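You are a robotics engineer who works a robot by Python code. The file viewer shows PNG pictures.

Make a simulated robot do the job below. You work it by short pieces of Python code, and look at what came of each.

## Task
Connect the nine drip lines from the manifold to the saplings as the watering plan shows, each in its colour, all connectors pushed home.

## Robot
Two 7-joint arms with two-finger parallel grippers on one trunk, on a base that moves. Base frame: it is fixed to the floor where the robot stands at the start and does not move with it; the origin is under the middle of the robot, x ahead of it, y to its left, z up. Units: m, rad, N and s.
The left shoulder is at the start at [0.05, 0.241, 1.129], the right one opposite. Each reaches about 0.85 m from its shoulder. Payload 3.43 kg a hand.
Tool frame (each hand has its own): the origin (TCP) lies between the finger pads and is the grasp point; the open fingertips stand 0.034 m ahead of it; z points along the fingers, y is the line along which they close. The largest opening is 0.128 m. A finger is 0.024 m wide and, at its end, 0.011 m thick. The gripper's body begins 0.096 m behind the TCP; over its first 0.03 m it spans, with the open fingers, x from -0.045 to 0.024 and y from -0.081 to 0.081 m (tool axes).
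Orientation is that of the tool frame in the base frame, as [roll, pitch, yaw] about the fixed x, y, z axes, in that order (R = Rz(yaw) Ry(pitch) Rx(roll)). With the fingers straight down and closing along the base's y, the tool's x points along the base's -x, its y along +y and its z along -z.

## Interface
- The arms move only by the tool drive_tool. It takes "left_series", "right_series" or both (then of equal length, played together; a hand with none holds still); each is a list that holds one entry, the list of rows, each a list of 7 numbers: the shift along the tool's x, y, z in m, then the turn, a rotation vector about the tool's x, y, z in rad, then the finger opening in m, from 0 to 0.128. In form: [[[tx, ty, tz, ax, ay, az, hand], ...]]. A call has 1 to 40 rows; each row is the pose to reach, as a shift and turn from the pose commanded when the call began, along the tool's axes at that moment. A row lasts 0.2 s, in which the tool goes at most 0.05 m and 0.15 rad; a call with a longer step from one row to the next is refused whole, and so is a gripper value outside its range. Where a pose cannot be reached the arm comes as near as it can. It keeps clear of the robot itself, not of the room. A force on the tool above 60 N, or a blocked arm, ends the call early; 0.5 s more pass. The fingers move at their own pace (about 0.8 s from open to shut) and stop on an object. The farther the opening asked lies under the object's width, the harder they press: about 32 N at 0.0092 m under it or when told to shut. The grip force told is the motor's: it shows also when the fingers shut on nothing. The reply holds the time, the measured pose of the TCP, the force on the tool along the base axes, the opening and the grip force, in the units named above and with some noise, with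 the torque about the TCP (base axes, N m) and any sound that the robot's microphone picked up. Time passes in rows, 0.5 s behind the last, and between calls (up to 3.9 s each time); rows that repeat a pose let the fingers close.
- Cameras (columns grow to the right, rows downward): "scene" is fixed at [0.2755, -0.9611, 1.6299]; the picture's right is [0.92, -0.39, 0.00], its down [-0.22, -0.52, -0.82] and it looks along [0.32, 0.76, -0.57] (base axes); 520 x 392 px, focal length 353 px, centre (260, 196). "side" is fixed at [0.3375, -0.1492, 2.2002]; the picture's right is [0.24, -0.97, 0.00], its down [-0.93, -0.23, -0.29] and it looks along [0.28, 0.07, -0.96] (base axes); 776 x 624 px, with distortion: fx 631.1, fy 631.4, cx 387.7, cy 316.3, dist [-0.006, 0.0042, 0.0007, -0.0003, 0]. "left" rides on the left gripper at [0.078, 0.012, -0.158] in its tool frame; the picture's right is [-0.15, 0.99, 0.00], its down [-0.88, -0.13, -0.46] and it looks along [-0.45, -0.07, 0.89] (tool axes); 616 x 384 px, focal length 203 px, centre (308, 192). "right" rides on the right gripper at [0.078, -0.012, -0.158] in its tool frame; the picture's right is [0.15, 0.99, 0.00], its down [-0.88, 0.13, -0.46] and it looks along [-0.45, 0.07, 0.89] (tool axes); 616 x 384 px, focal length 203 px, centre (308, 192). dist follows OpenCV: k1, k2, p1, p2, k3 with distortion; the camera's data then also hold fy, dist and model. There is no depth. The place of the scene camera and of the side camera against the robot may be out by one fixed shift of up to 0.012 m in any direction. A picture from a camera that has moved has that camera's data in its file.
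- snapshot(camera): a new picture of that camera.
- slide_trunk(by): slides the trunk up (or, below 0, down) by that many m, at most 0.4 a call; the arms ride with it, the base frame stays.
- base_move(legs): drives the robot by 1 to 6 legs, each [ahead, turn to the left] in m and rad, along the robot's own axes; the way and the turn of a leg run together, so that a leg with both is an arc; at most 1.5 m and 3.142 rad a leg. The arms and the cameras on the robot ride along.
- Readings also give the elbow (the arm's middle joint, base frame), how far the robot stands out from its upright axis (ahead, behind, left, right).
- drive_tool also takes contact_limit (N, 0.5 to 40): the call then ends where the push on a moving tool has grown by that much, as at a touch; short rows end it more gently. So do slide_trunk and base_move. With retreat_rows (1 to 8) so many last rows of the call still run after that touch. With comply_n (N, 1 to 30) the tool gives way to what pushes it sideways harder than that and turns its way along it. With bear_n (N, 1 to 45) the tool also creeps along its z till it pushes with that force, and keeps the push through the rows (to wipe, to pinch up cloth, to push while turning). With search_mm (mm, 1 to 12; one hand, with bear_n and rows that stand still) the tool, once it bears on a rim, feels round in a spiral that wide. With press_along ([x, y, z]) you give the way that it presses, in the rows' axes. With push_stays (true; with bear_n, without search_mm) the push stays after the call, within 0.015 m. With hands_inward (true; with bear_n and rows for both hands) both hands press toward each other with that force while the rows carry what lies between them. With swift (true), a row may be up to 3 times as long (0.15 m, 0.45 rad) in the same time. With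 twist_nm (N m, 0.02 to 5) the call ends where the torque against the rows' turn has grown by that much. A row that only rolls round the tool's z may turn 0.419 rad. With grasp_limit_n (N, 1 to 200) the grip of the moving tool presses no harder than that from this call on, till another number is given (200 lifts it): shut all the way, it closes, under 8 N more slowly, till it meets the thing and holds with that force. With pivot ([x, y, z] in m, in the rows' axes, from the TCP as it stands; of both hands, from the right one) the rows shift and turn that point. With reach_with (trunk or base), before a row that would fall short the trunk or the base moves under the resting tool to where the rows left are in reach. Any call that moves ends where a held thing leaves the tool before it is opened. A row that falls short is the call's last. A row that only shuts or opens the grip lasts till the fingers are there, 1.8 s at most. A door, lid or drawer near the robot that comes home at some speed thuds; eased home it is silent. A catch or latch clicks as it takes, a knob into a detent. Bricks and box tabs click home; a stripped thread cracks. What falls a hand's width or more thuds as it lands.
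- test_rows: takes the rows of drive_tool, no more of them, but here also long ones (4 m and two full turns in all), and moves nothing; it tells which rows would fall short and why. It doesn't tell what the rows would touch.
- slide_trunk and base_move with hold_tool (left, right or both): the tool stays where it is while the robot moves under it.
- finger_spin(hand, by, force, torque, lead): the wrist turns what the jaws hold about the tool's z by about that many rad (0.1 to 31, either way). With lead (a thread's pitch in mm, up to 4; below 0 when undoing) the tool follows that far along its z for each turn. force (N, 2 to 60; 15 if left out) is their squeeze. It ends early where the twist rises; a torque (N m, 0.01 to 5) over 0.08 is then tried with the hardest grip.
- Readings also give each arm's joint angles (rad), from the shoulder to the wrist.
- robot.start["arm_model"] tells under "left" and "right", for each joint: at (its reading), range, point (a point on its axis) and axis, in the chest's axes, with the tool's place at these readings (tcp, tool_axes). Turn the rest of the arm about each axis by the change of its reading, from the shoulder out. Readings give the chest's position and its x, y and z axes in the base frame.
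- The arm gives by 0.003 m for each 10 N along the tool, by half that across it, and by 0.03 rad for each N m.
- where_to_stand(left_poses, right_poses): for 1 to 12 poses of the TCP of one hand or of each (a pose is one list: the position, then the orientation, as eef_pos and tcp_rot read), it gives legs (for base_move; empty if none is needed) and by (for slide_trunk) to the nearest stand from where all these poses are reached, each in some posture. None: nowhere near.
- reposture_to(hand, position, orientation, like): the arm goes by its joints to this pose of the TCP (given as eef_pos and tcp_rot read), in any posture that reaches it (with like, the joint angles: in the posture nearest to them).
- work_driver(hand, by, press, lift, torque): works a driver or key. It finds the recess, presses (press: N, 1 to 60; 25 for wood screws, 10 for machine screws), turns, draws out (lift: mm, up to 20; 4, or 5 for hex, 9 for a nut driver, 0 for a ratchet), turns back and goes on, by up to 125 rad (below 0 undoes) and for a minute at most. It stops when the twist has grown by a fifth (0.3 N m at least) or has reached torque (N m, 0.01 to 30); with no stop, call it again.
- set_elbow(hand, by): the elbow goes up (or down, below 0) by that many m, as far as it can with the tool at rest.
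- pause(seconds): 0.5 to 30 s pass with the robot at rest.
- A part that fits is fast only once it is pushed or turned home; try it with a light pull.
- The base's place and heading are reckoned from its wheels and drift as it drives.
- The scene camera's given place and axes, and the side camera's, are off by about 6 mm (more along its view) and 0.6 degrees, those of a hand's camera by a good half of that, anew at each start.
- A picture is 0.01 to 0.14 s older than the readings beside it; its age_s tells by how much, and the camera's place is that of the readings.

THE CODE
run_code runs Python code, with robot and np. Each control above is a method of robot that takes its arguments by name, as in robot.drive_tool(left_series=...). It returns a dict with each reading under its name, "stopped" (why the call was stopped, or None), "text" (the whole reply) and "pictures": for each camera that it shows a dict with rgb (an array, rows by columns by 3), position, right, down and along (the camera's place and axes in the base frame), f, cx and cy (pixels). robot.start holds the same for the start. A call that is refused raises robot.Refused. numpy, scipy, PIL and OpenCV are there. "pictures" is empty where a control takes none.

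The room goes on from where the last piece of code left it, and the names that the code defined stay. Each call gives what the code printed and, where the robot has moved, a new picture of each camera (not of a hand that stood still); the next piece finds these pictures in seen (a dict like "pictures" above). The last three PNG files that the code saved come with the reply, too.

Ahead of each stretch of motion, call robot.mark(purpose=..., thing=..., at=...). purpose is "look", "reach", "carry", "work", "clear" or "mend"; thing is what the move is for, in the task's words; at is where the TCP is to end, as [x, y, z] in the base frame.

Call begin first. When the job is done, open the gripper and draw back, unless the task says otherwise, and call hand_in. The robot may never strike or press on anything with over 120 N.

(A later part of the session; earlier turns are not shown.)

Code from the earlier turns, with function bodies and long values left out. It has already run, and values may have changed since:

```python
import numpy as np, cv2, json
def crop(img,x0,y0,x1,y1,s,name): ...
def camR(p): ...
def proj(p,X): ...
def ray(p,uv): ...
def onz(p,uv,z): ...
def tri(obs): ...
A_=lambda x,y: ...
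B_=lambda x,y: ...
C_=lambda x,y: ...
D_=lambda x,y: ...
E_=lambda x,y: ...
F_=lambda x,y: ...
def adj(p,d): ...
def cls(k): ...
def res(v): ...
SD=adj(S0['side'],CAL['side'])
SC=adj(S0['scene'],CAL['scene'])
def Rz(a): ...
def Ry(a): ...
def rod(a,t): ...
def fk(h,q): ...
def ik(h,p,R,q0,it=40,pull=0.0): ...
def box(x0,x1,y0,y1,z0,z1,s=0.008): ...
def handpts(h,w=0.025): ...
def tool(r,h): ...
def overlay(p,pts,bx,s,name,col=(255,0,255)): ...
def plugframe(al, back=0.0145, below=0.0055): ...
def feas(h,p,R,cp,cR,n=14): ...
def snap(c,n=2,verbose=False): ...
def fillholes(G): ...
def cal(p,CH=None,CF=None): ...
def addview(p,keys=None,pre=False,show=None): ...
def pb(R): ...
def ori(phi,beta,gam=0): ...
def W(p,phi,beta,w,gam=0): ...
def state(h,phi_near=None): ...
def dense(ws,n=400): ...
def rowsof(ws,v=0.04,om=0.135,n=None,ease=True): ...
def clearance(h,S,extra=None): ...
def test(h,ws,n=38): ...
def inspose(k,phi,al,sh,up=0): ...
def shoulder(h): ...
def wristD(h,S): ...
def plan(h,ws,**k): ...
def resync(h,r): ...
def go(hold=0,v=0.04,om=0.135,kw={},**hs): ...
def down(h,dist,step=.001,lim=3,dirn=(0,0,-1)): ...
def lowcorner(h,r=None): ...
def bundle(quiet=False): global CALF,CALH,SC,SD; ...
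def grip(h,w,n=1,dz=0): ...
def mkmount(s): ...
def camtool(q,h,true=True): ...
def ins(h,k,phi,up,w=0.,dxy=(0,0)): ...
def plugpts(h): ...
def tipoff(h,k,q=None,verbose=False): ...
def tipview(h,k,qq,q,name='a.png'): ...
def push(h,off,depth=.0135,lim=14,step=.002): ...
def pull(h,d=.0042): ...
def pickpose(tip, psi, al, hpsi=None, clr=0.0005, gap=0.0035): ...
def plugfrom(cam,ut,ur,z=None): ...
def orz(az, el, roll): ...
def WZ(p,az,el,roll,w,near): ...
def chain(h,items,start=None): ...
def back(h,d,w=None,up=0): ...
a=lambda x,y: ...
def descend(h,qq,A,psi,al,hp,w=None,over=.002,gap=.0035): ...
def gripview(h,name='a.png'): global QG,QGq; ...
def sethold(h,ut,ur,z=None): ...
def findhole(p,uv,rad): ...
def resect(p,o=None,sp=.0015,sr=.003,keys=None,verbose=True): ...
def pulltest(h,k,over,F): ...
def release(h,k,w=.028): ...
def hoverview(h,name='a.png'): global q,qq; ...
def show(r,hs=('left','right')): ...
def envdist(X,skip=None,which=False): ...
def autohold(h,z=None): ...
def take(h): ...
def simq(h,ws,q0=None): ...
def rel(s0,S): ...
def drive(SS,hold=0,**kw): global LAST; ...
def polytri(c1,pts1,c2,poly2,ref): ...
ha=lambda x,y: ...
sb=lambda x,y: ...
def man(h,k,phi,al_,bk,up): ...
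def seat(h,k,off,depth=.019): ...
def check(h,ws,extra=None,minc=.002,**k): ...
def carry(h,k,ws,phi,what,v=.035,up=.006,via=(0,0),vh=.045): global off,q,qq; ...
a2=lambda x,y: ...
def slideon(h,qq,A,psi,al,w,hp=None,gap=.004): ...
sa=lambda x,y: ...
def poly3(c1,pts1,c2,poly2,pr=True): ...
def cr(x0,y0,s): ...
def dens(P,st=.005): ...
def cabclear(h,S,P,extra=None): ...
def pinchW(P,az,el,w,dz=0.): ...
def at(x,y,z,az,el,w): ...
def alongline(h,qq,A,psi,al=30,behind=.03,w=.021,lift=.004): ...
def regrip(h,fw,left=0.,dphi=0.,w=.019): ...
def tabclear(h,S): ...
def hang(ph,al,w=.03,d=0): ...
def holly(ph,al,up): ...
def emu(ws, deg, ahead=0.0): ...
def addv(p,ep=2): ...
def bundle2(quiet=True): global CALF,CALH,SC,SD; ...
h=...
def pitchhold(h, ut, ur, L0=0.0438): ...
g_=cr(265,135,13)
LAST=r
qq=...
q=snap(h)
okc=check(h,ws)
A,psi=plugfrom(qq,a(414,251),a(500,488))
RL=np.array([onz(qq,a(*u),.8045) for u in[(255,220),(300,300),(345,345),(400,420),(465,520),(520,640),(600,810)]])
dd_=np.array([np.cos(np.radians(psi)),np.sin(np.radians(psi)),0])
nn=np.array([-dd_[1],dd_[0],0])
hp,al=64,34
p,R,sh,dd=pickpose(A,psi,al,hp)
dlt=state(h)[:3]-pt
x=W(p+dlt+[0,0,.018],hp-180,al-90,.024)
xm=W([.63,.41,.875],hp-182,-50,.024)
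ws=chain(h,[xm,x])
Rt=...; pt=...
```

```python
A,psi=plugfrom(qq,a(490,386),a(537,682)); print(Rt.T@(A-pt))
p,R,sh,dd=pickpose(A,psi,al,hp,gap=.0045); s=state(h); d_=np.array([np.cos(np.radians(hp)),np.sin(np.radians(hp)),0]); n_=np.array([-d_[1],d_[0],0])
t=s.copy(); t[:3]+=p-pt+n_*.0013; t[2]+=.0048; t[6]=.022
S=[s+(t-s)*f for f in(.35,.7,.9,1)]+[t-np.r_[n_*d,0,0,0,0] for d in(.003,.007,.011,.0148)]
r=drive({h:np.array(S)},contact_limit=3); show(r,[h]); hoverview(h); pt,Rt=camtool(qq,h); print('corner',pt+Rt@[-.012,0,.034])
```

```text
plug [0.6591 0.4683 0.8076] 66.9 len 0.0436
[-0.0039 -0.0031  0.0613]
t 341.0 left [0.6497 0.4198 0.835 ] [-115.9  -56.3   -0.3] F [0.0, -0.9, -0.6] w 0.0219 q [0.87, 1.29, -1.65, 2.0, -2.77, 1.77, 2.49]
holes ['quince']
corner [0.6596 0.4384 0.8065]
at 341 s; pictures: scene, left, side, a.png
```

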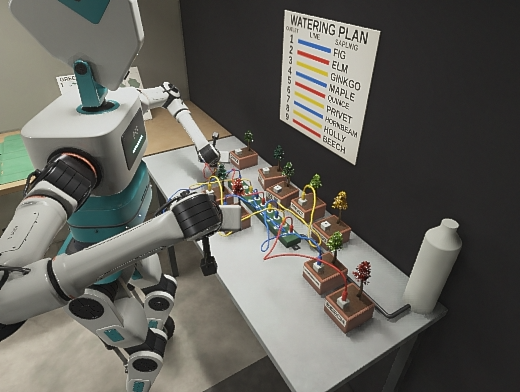

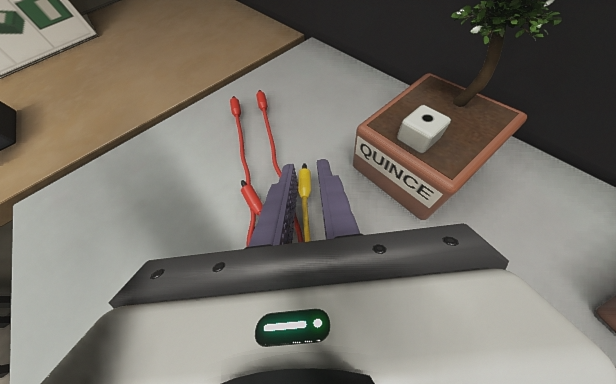

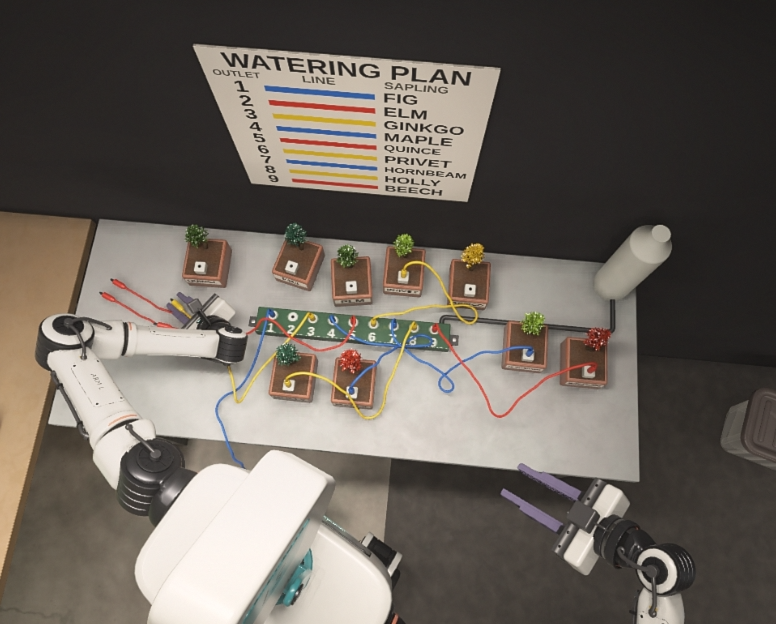

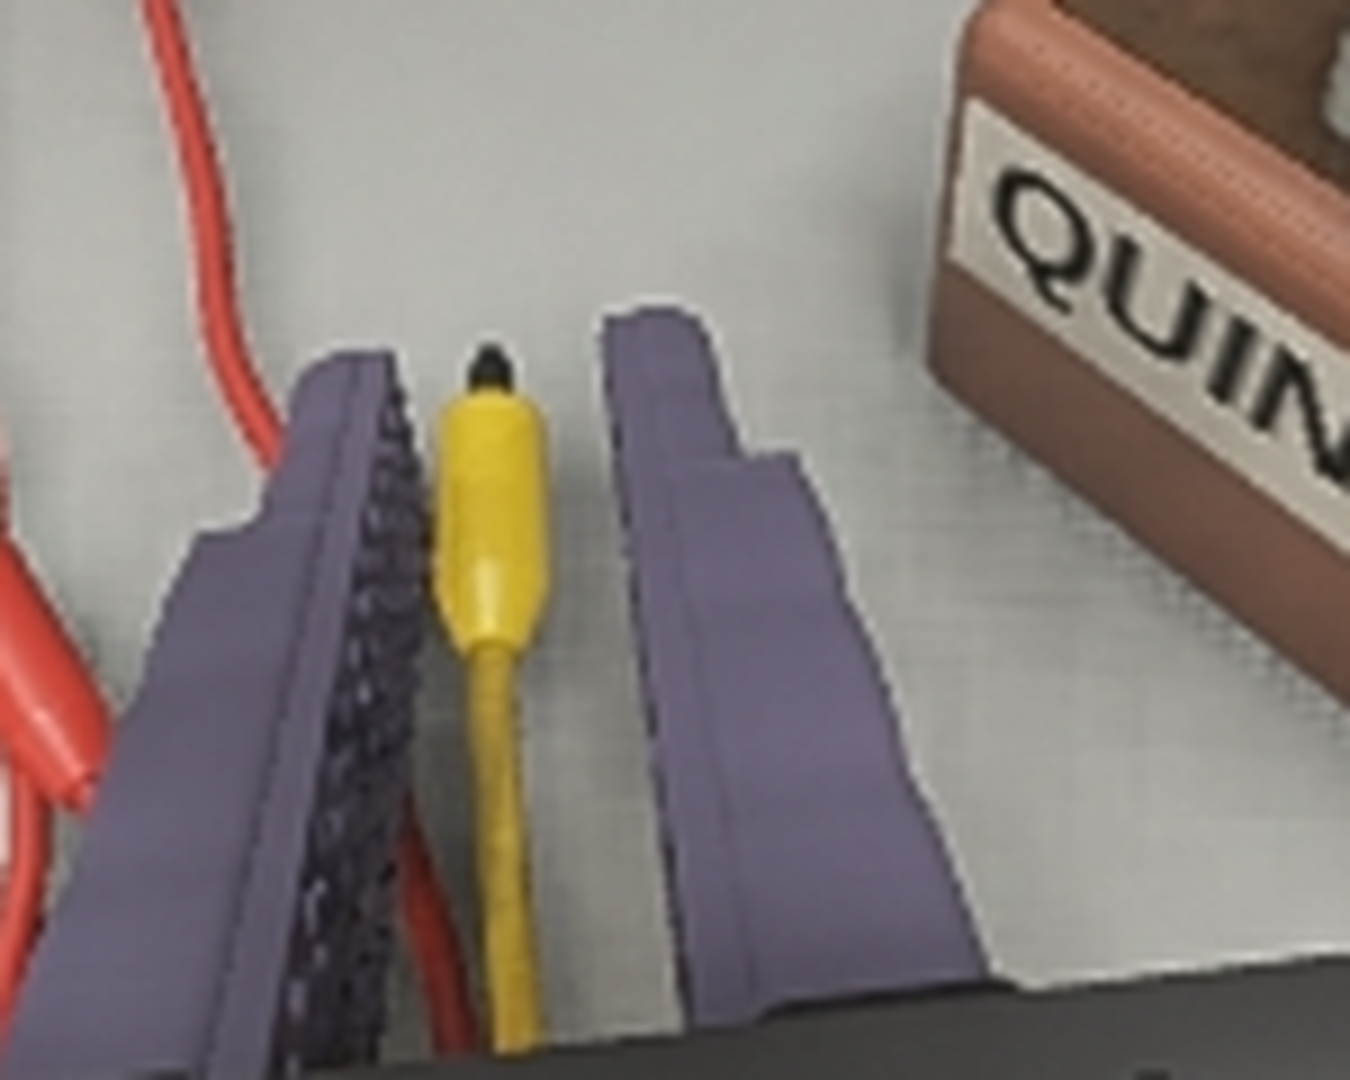

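```python
A,psi=plugfrom(qq,a(490,345),a(494,648)); C=pt+Rt@[-.012,0,.034]
print([np.round(np.array([(X-C)@d_,(X-C)@n_])*1000,1) for X in[onz(qq,a(*u),.8045) for u in[(240,390),(275,455),(405,830),(435,930)]]+[A]])
r=descend(h,qq,A-n_*.0045,psi,al,hp,w=.021,gap=.0045)
if r is not None: print(take(h))
```

```text
plug [0.6693 0.4629 0.8076] 60.8 len 0.0427
[array([27.1, 34.2]), array([16.6, 29.9]), array([-34.7,  16.1]), array([-46.3,  13.5]), array([26.3,  2. ])]
target [0.6504 0.4172 0.83  ] shift [ 0.  -1.7 -5.5] clear (0.0186, 'c_holly', 0)
t 343.0 left [0.6512 0.4171 0.8299] [-115.9  -56.3   -0.3] F [0.1, 0.3, 1.1] w 0.0219 q [0.86, 1.27, -1.65, 1.99, -2.77, 1.77, 2.5]
  STOP stopped in row 6 (left hand): the force on the tool changed by as much as was asked; the c
t 343.7 left [0.6511 0.4171 0.8299] [-116.   -56.3   -0.3] F [0.12, -0.11, 0.49] w 0.0115 q [0.86, 1.27, -1.65, 1.99, -2.77, 1.77, 2.5]
C1 [0.6599 0.4358 0.8003] [-116.   -56.2   -0.4] ['quince']
tip [0.01   0.0016 0.0538] planned [0.0095 0.     0.0532] al 33.8 gap 0.0054
True
at 344 s; pictures: scene, left, side, g.png
```

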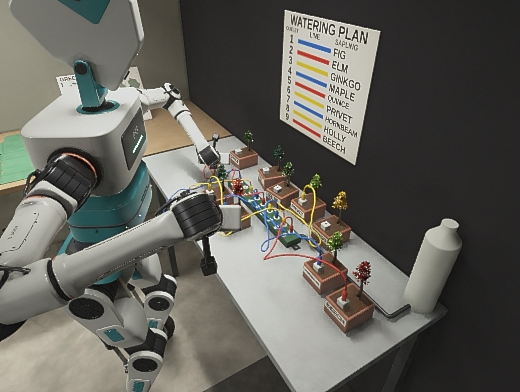

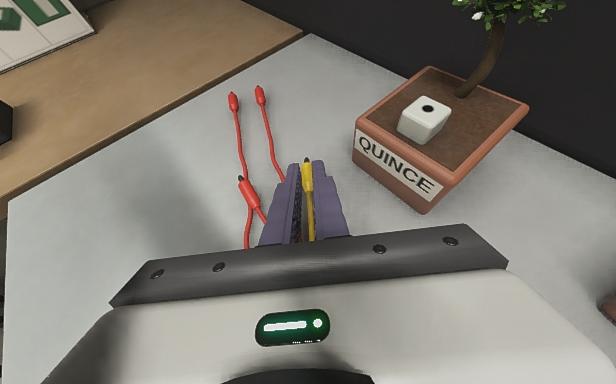

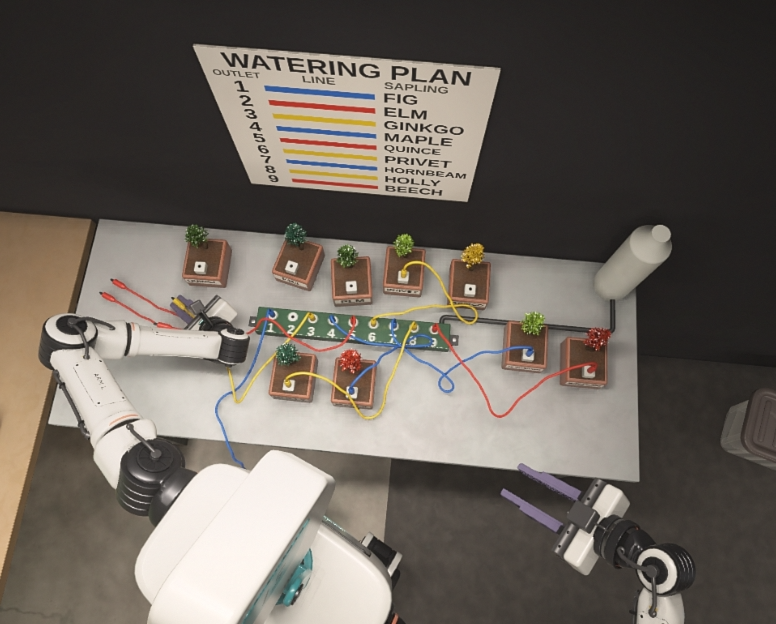

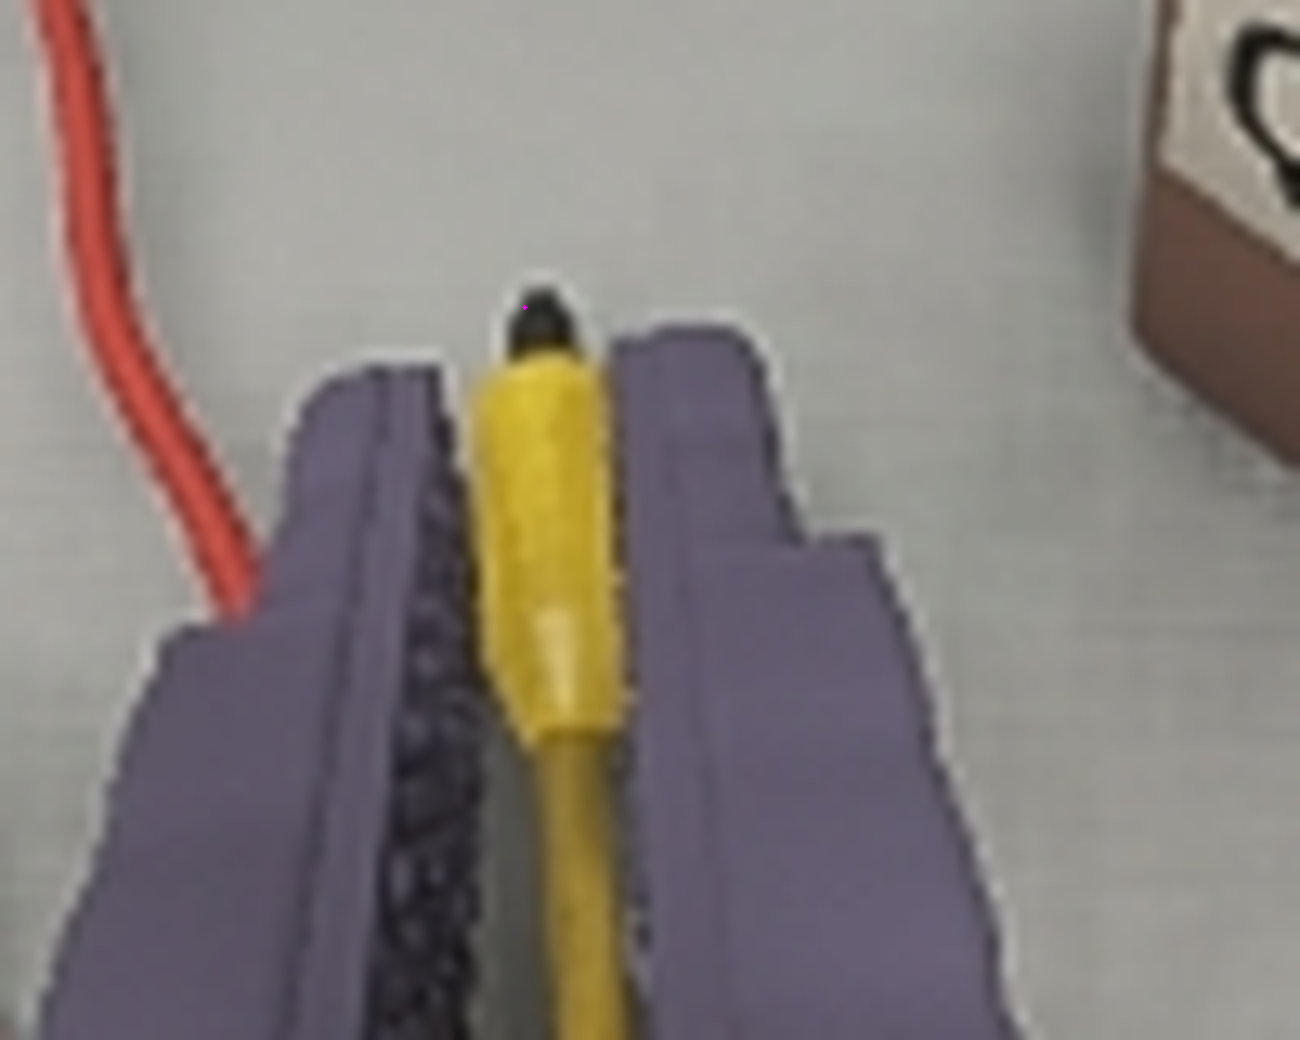

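```python
pitchhold(h,g_(540,289),g_(573,738))
s2=snap('scene',6); crop(s2['rgb'],280,170,360,260,13,'d.png'); s=snap('side',4); crop(s['rgb'],365,225,505,335,10,'c.png')
```

```text
pitch 0.0 al 33.8 tip [0.0104 0.0015 0.0544] yaw 1.1 gap 0.0061
at 344 s; pictures: d.png, c.png
```

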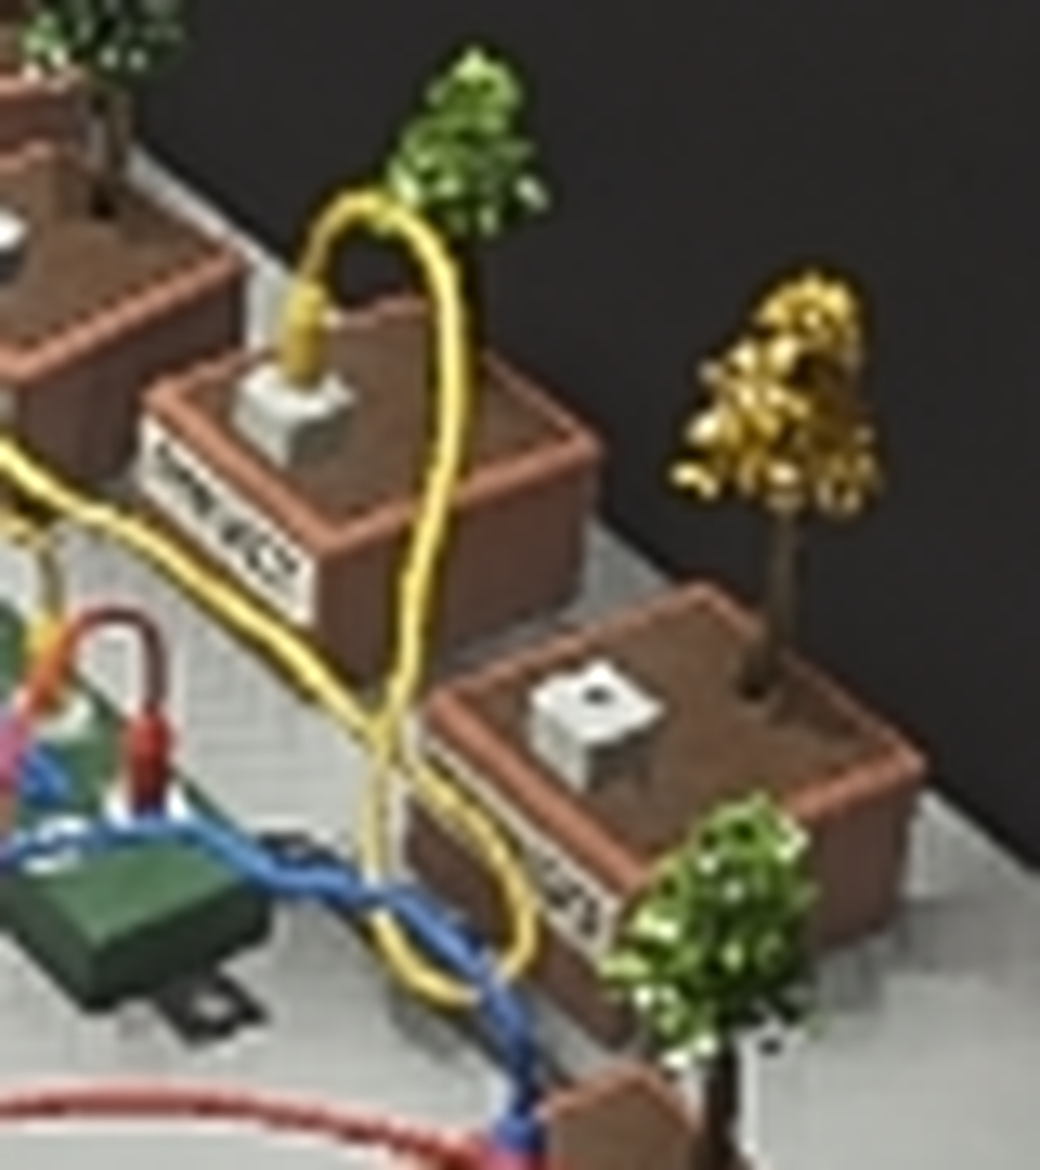

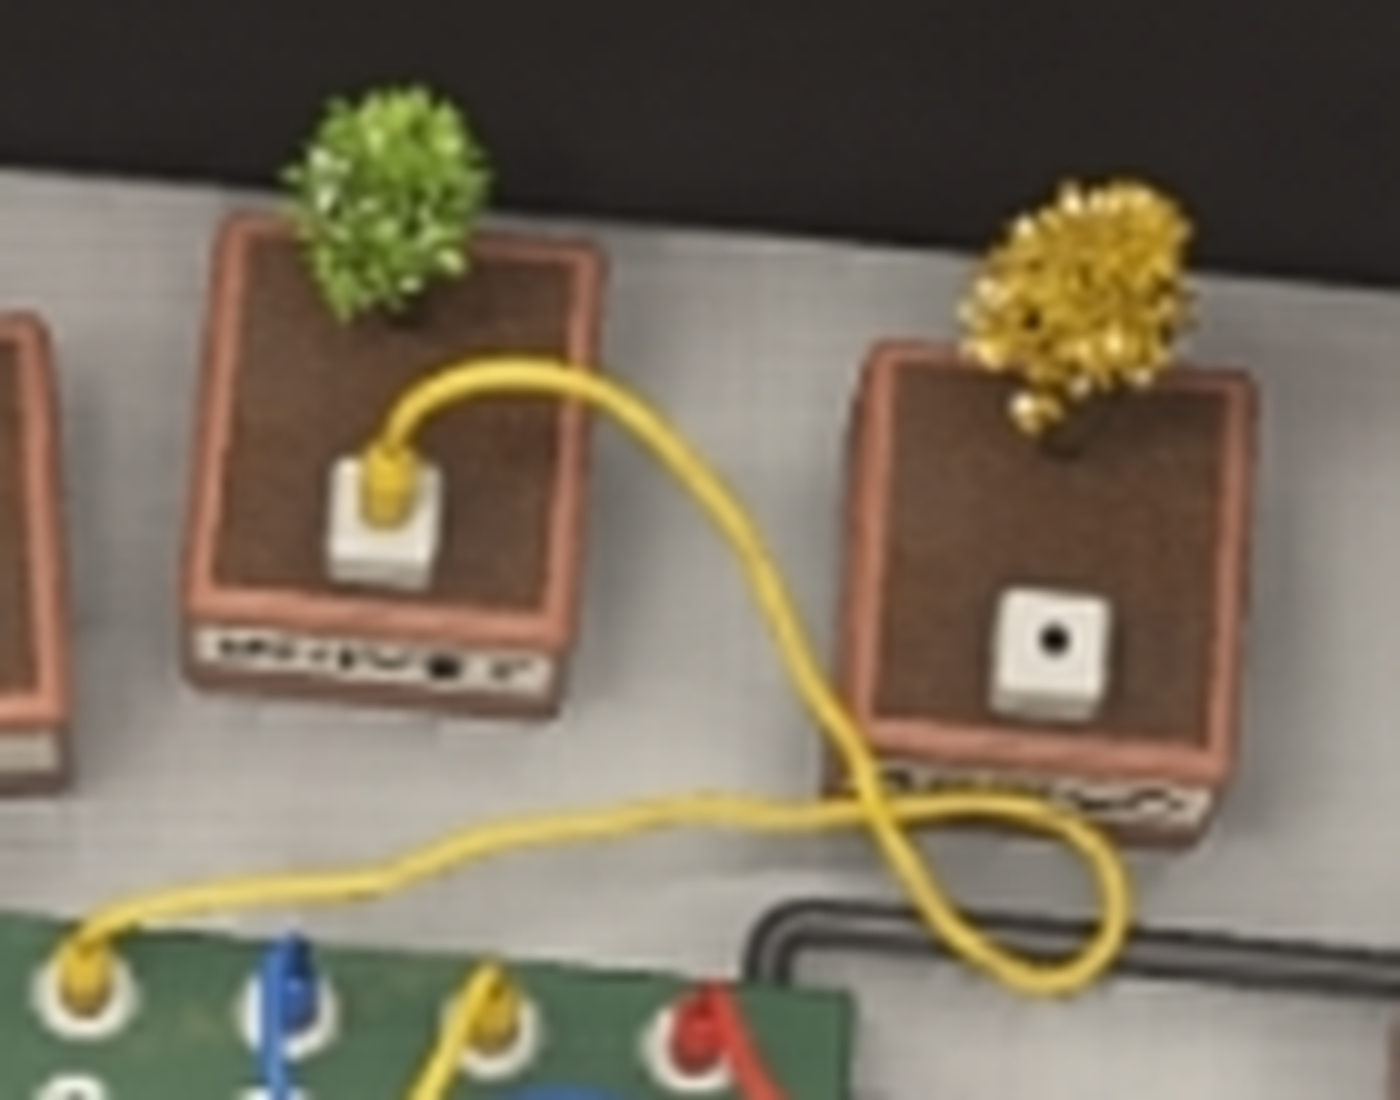

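```python
c_=cr(365,225,10); d_=cr(280,170,13)
YP=poly3(SD,[c_(*u) for u in[(410,405),(500,372),(600,390),(680,460),(750,550),(800,660),(870,790),(930,910)]],SC,[d_(*u) for u in[(310,280),(335,220),(375,200),(425,235),(452,320),(450,450),(420,570),(402,700),(380,780),(375,900),(420,990)]])
SKIP='ginkgo'
for ph in(-15,-30,-45,-55,-65,-75,-85):
    S=[ins(h,'ginkgo',ph,u) for u in(.03,.01,-.011)]; H=handpts(h,.012)
    c=min(envdist(v@ori(*x[3:6]).T+x[:3],which=True) for x in S for k,v in H.items() if k!='fing')
    print(ph,np.round(c[0],3),c[1],clearance(h,S[:2])[:2],min(cabclear(h,S,YP)),wristD(h,S))
def pathA(ph): return [W([.652,.405,.875],-116,-45,0),W([.675,.335,.975],-108,-15,0),W([.715,.19,1.045],-95,15,0),W([.76,-.02,1.05],-85,28,0),W([.805,-.14,1.03],ph-5,33,0)]
def pathB(ph): return [((.652,.405,.875),62,42,8,0.),((.675,.335,.975),40,55,55,0.),((.715,.19,1.045),10,60,115,0.),((.76,-.02,1.05),-15,58,165,0.),((.80,-.15,1.03),ph+5,56,180,0.)]
for nm,f,ph in(('A',pathA,-55),('A',pathA,-62),('A',pathA,-70),('B',pathB,-30),('B',pathB,-40)):
    wc=chain(h,f(ph)+[ins(h,'ginkgo',ph,.045),ins(h,'ginkgo',ph,.006),ins(h,'ginkgo',ph,-.018)]); print(nm,ph,end=' '); check(h,wc,minc=-1); print(np.round(simq(h,wc)[-1],2))
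SKIP=None
```

```text
[ 0.879 -0.051  0.811] miss 0.1
   [ 0.866 -0.073  0.876] miss 0.1
   [ 0.835 -0.099  0.954] miss 1.1
   [ 0.817 -0.119  0.974] miss 0.1
   [ 0.824 -0.137  0.911] miss 0.0
   [ 0.771 -0.153  0.999] miss 0.0
   [ 0.793 -0.175  0.863] miss 0.1
   [ 0.792 -0.197  0.793] miss 0.1
-15 0.076 c_hornbeam (0.0155, 'c_ginkgo') (6, 'body') (np.float64(0.554), np.float64(0.559))
-30 0.078 c_ginkgo (0.0126, 'c_ginkgo') (1, 'fing') (np.float64(0.54), np.float64(0.545))
-45 0.066 c_privet (0.0111, 'c_ginkgo') (1, 'fing') (np.float64(0.538), np.float64(0.544))
-55 0.051 c_privet (0.011, 'c_ginkgo') (2, 'fing') (np.float64(0.545), np.float64(0.55))
-65 0.042 c_privet (0.0108, 'c_ginkgo') (2, 'fing') (np.float64(0.557), np.float64(0.562))
-75 0.041 c_privet (0.0075, 'c_ginkgo') (2, 'fing') (np.float64(0.573), np.float64(0.578))
-85 0.032 c_privet (0.005, 'c_ginkgo') (5, 'fing') (np.float64(0.594), np.float64(0.599))
A -55 left rows 25 wristD [0.325, 0.551] clear (-0.0014, 's_ginkgo', 23) | every row is in reach
[ 0.93 -0.02 -0.48  1.03 -2.66  1.3   2.97  0.  ]
A -62 left rows 25 wristD [0.325, 0.559] clear (-0.0019, 's_ginkgo', 23) | every row is in reach
[ 1.06  0.12 -0.79  0.97 -2.29  1.18  2.94  0.  ]
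A -70 left rows 25 wristD [0.325, 0.571] clear (-0.0012, 's_ginkgo', 23) | every row is in reach
[ 1.29  0.23 -1.31  0.87 -1.73  0.97  2.82  0.  ]
B -30 left rows 41 wristD [0.281, 0.546] clear (-0.001, 's_ginkgo', 39) | every row is in reach
[ 1.42  0.15 -1.65  1.06 -2.12  1.01 -2.23  0.  ]
B -40 left rows 41 wristD [0.281, 0.544] clear (-0.0001, 's_ginkgo', 39) | every row is in reach
[ 1.41  0.21 -1.62  1.08 -2.03  0.93 -2.47  0.  ]
at 344 s; pictures: scene, side
```

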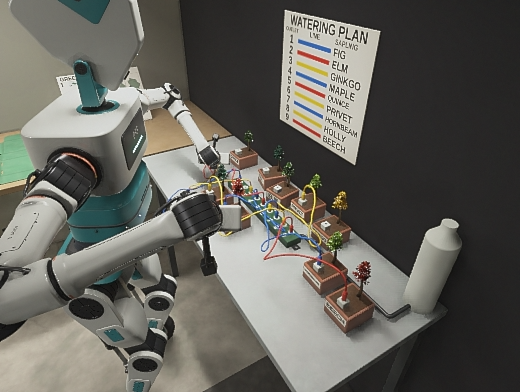

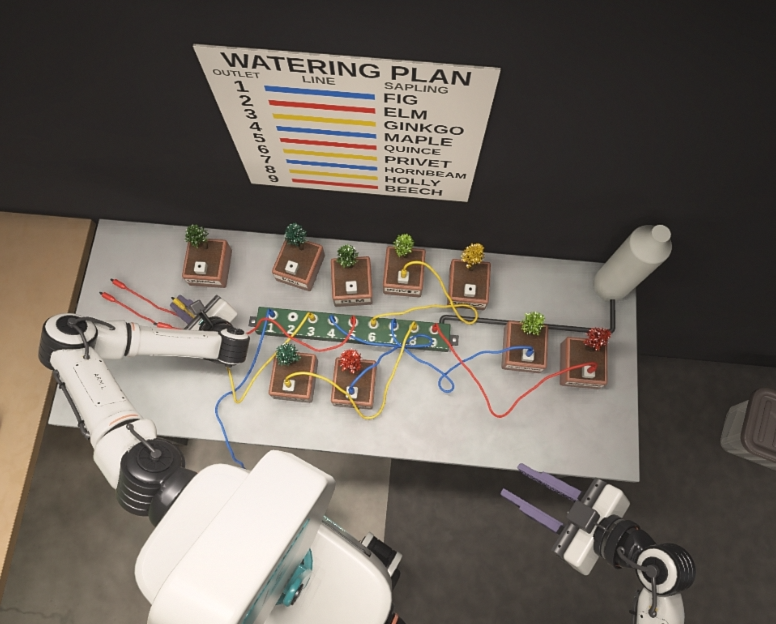

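```python
YP=np.array([onz(SD,c_(*u),z) for u,z in zip([(410,405),(500,372),(600,390),(680,460),(750,550),(800,660),(870,790),(930,910)],[.938,.953,.954,.945,.925,.897,.863,.835])]); print(np.round((proj(SC,YP)-[280,170])*13))
for ph in(-30,-45,-55,-62,-70): print(ph,[cabclear(h,[ins(h,'ginkgo',ph,u)],YP)[0] for u in(.03,.01,-.011)])
SKIP='ginkgo'; wc=chain(h,pathA(-58)[:4])
if check(h,wc,extra=plugpts(h)):
    robot.mark(purpose='carry',thing='yellow line to the Ginkgo',at=ins(h,'ginkgo',-58,-.01)[:3].tolist())
    go(left=wc,v=.032); s=snap('side',3); crop(s['rgb'],60,220,500,480,3.4,'c.png'); s2=snap('scene',4); crop(s2['rgb'],170,110,350,260,7,'d.png')
SKIP=None
```

```text
[[330. 215.]
 [387. 198.]
 [430. 235.]
 [437. 309.]
 [436. 418.]
 [417. 548.]
 [399. 713.]
 [375. 856.]]
-30 [(45, 'fing'), (34, 'fing'), (24, 'fing')]
-45 [(42, 'fing'), (32, 'fing'), (22, 'fing')]
-55 [(43, 'fing'), (32, 'fing'), (21, 'fing')]
-62 [(44, 'fing'), (33, 'fing'), (22, 'fing')]
-70 [(47, 'fing'), (36, 'fing'), (24, 'fing')]
left rows 18 wristD [0.325, 0.478] clear (0.0283, 'p_quince', 0) | every row is in reach
t 348.1 left [ 0.7577 -0.0192  1.0519] [-85.6  28.   -0.1] F [-0.2, -0.9, -0.4] w 0.0115 q [1.41, 0.75, -1.14, 1.49, -1.51, 1.43, 2.7]
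at 350 s; pictures: scene, left, side, c.png, d.png
```

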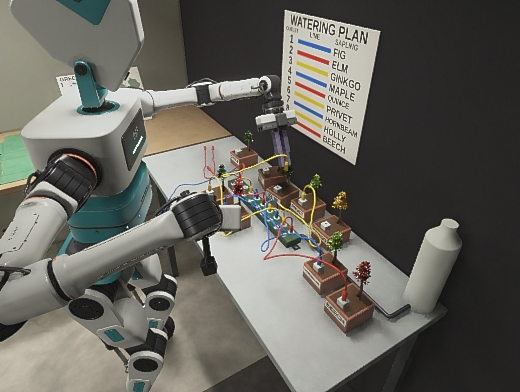

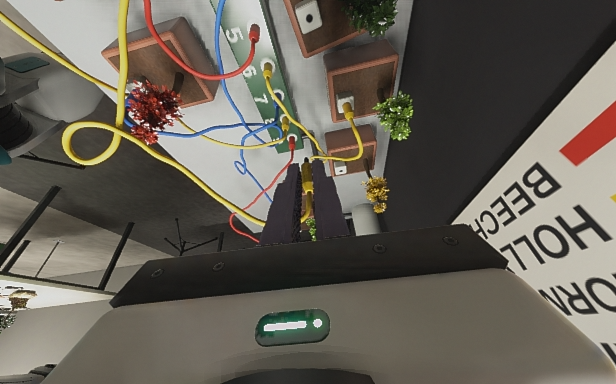

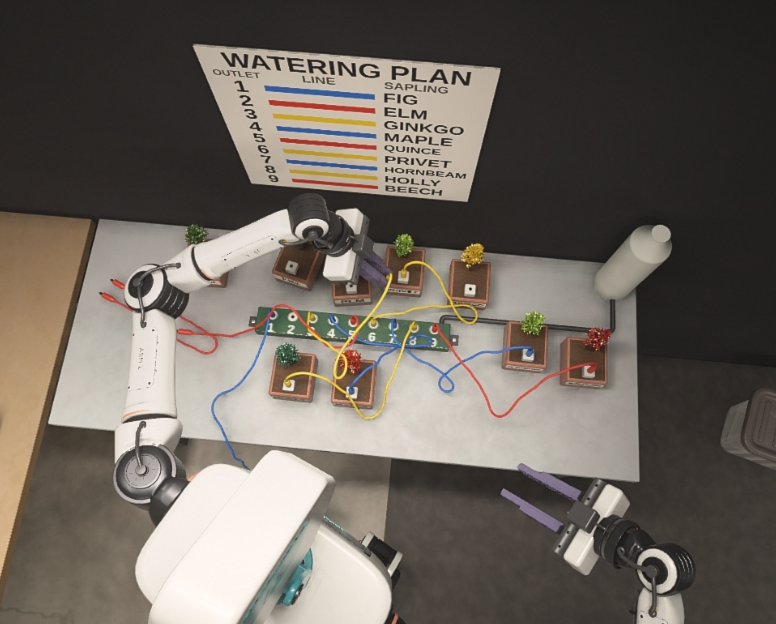

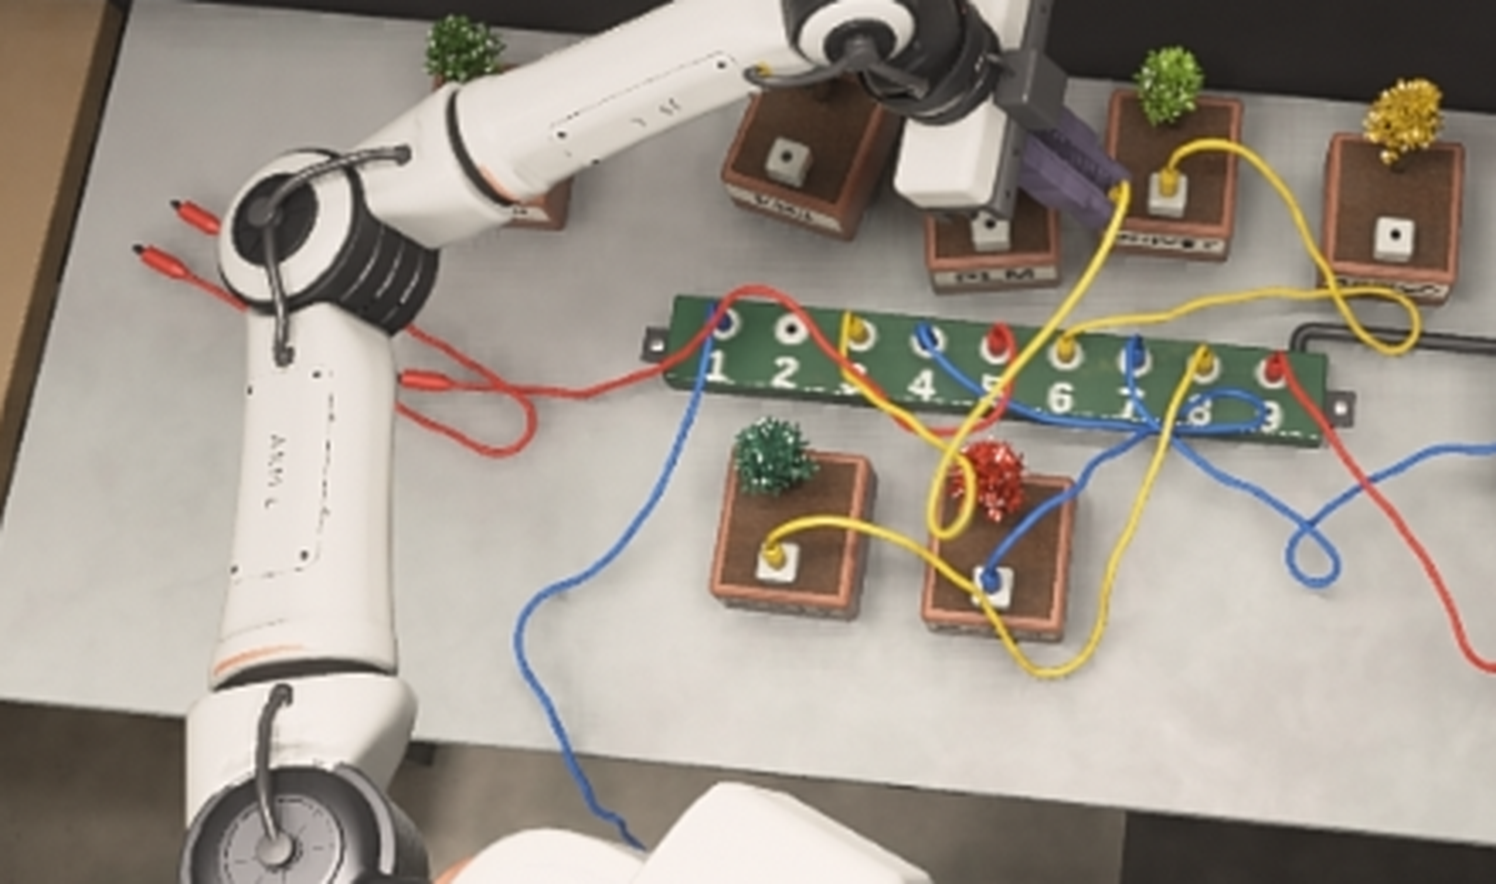

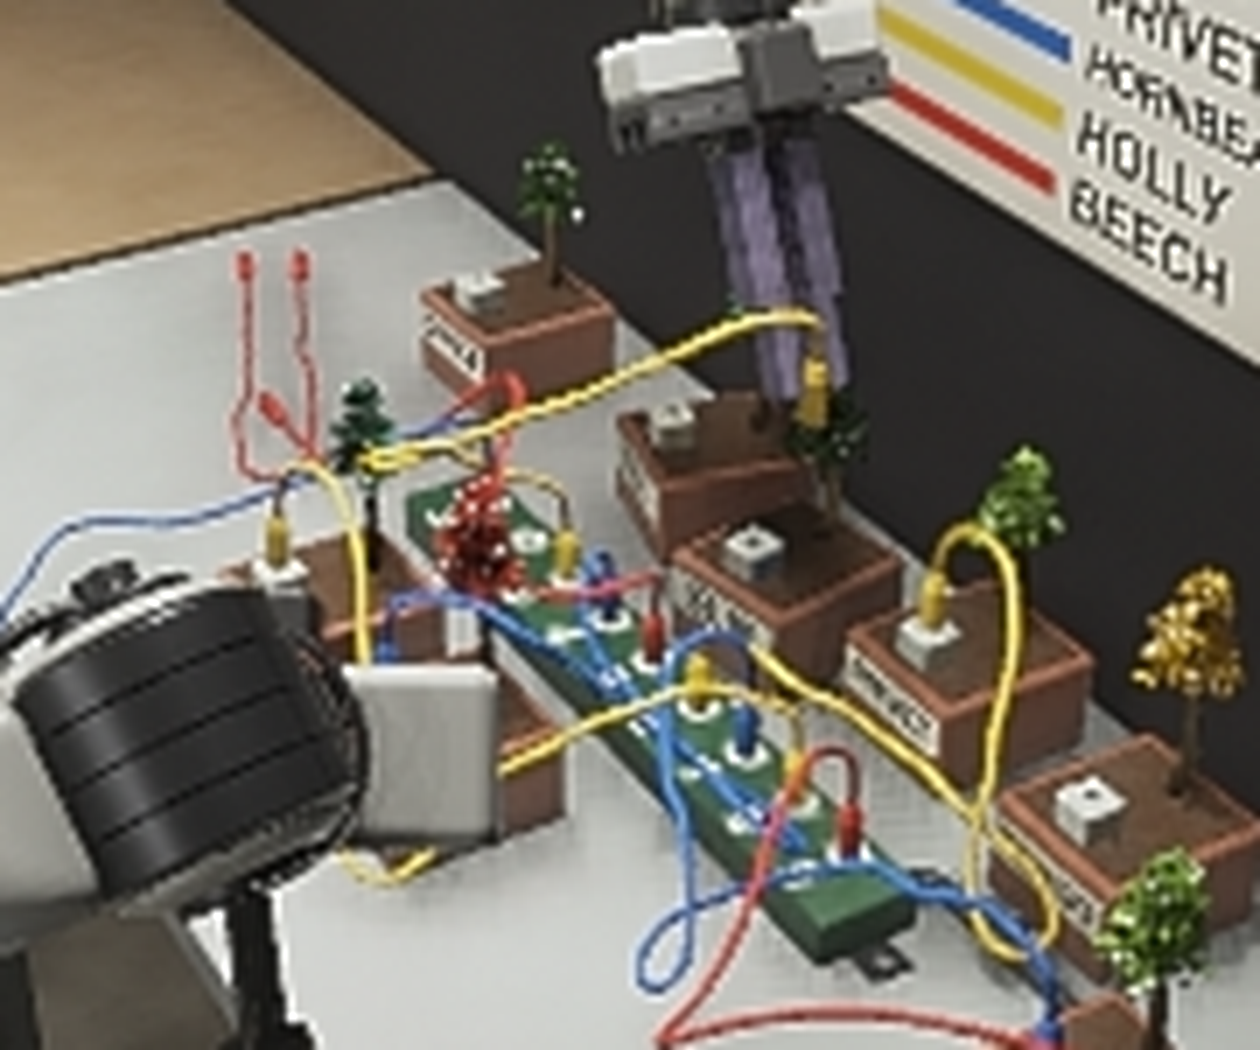

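```python
SKIP='ginkgo'; print(carry(h,'ginkgo',[W([.795,-.13,1.035],-68,33,0)],-62,'yellow line',v=.028,via=(-.008,0))); SKIP=None
s=snap('side',3); crop(s['rgb'],220,200,520,420,4.5,'c.png'); print(robot.pause(seconds=.5)['left_mean force'])
```

```text
left rows 9 wristD [0.48, 0.557] clear (-0.0019, 's_ginkgo', 7) | every row is in reach
left rows 9 wristD [0.479, 0.553] clear (0.006, 's_ginkgo', 7) | every row is in reach
t 352.2 left [ 0.8128 -0.1903  0.9398] [-62.5  34.   -0. ] F [0.4, -0.7, -0.3] w 0.0115 q [1.04, 0.09, -0.68, 1.04, -2.37, 1.29, 2.94]
tip - hole [-7.2 -2.2  8.5] holes seen ['ginkgo'] lean [-62.6  34.   -0.1]
True
[-0.08, 0.37, -0.49]
at 353 s; pictures: scene, left, side, a.png, c.png
```

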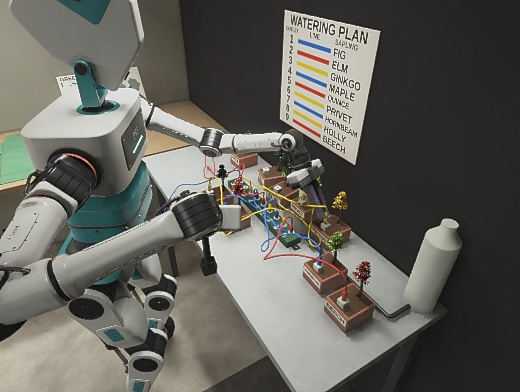

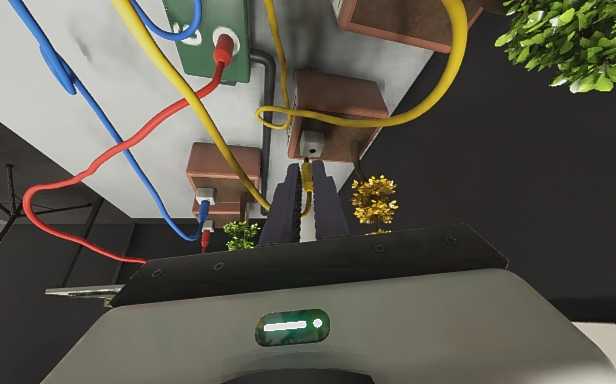

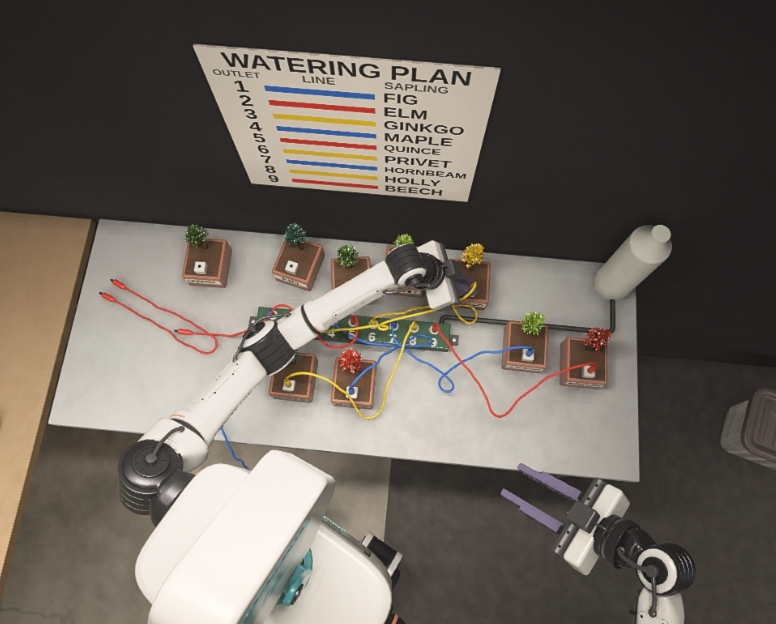

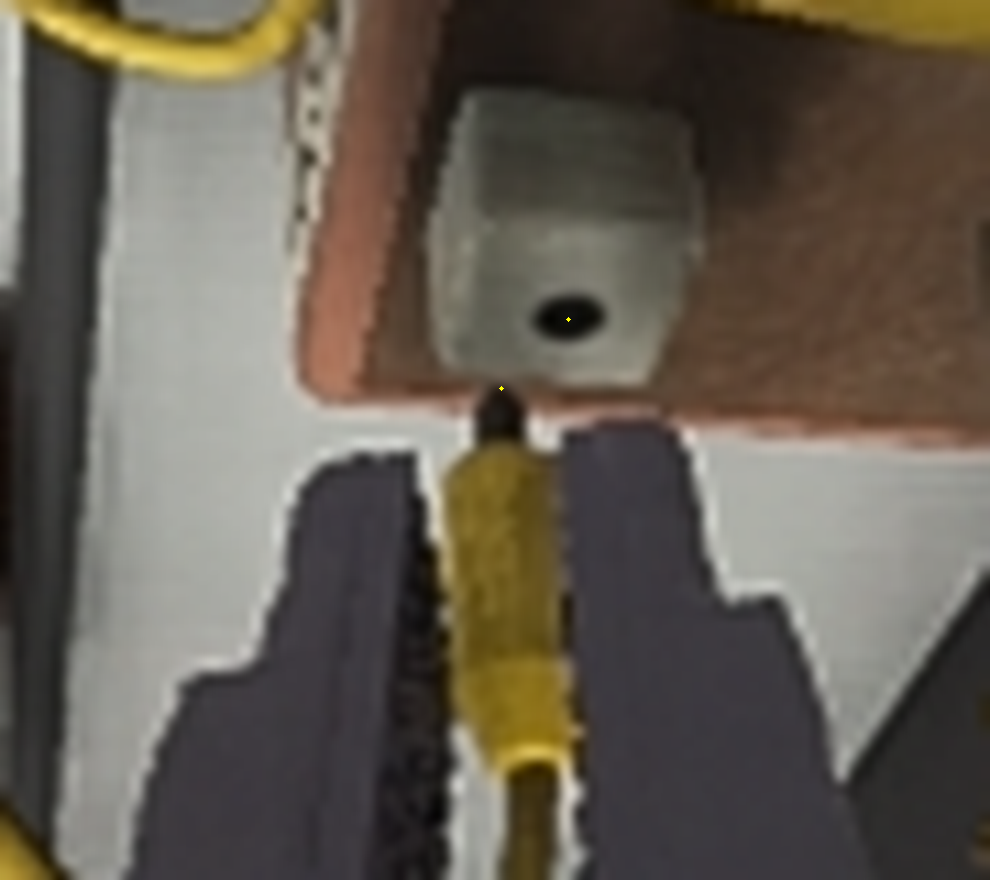

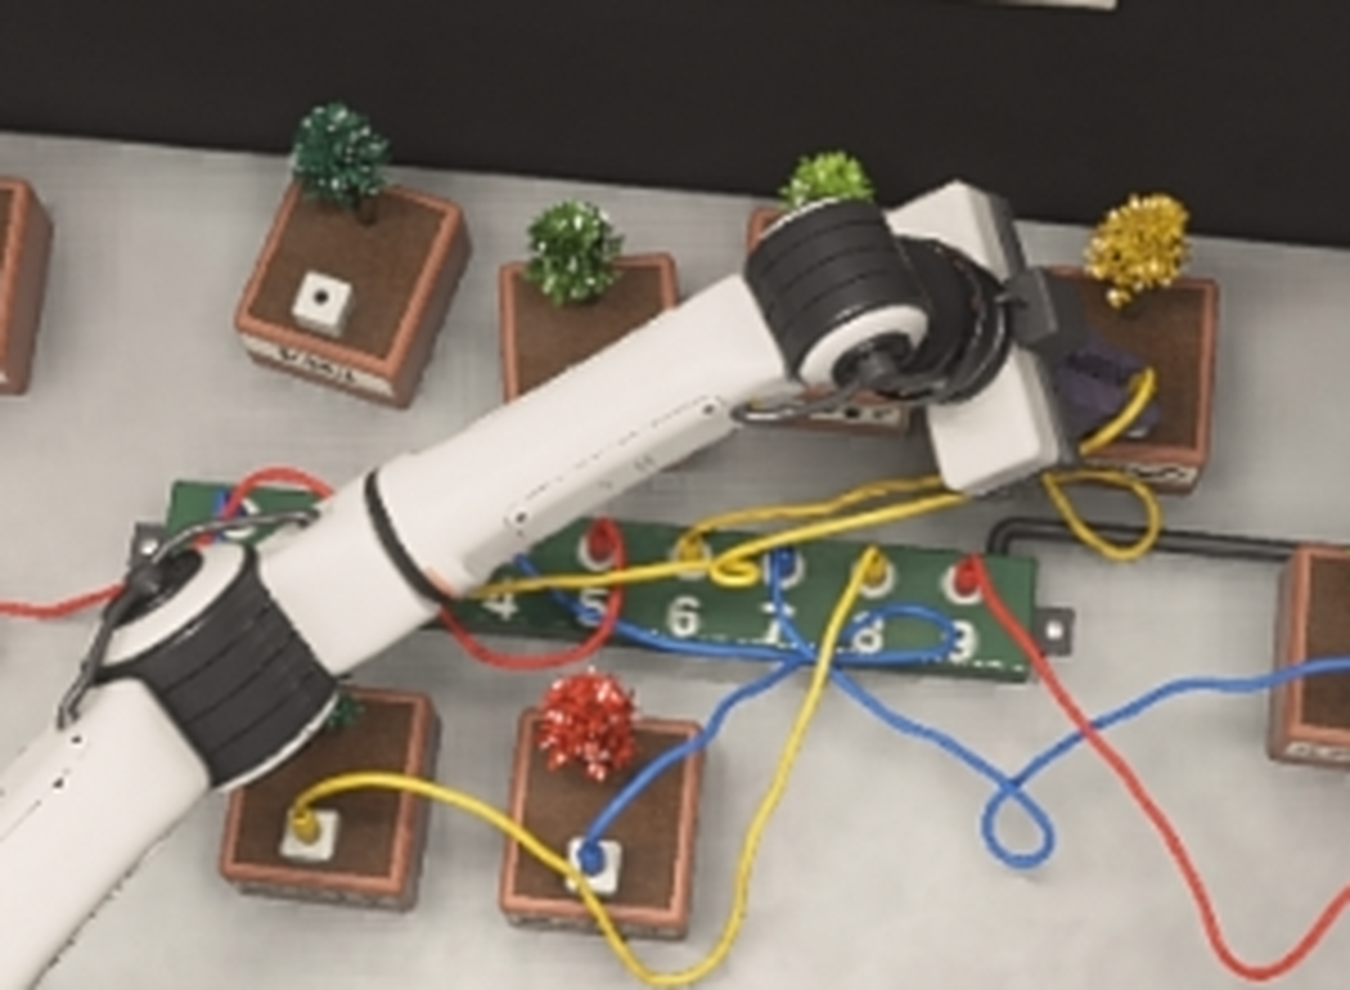

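```python
print(LAST['left_elbow'],state(h)); off,qq,q=tipoff(h,'ginkgo',verbose=True)
s=state(h); t=s.copy(); t[:3]-=off-[0,0,.005]; r=drive({h:np.array([(s+t)/2,t,t])}); show(r,[h]); off,qq,q=tipoff(h,'ginkgo',verbose=True); tipview(h,'ginkgo',qq,q)
```

```text
[0.5584, 0.1439, 1.0605] [  0.82    -0.1889   0.9376 298.      33.8175   0.       0.    ]
left before {'ginkgo': (0.7, -1.4)} 
 d [-0.0003 -0.001   0.0009 -0.001  -0.     -0.0005] rms after 0.03
tip - hole [-7.1 -2.   8.4] holes seen ['ginkgo'] lean [-62.6  33.9  -0.2]
t 353.4 left [ 0.8222 -0.1882  0.9386] [-62.4  33.8  -0.3] F [-0.2, 0.0, -0.4] w 0.0115 q [1.06, 0.09, -0.67, 0.99, -2.36, 1.28, 2.9]
tip - hole [2.6 2.4 5.4] holes seen [] lean [-62.4  33.8  -0.2]
at 353 s; pictures: scene, left, side, a.png
```

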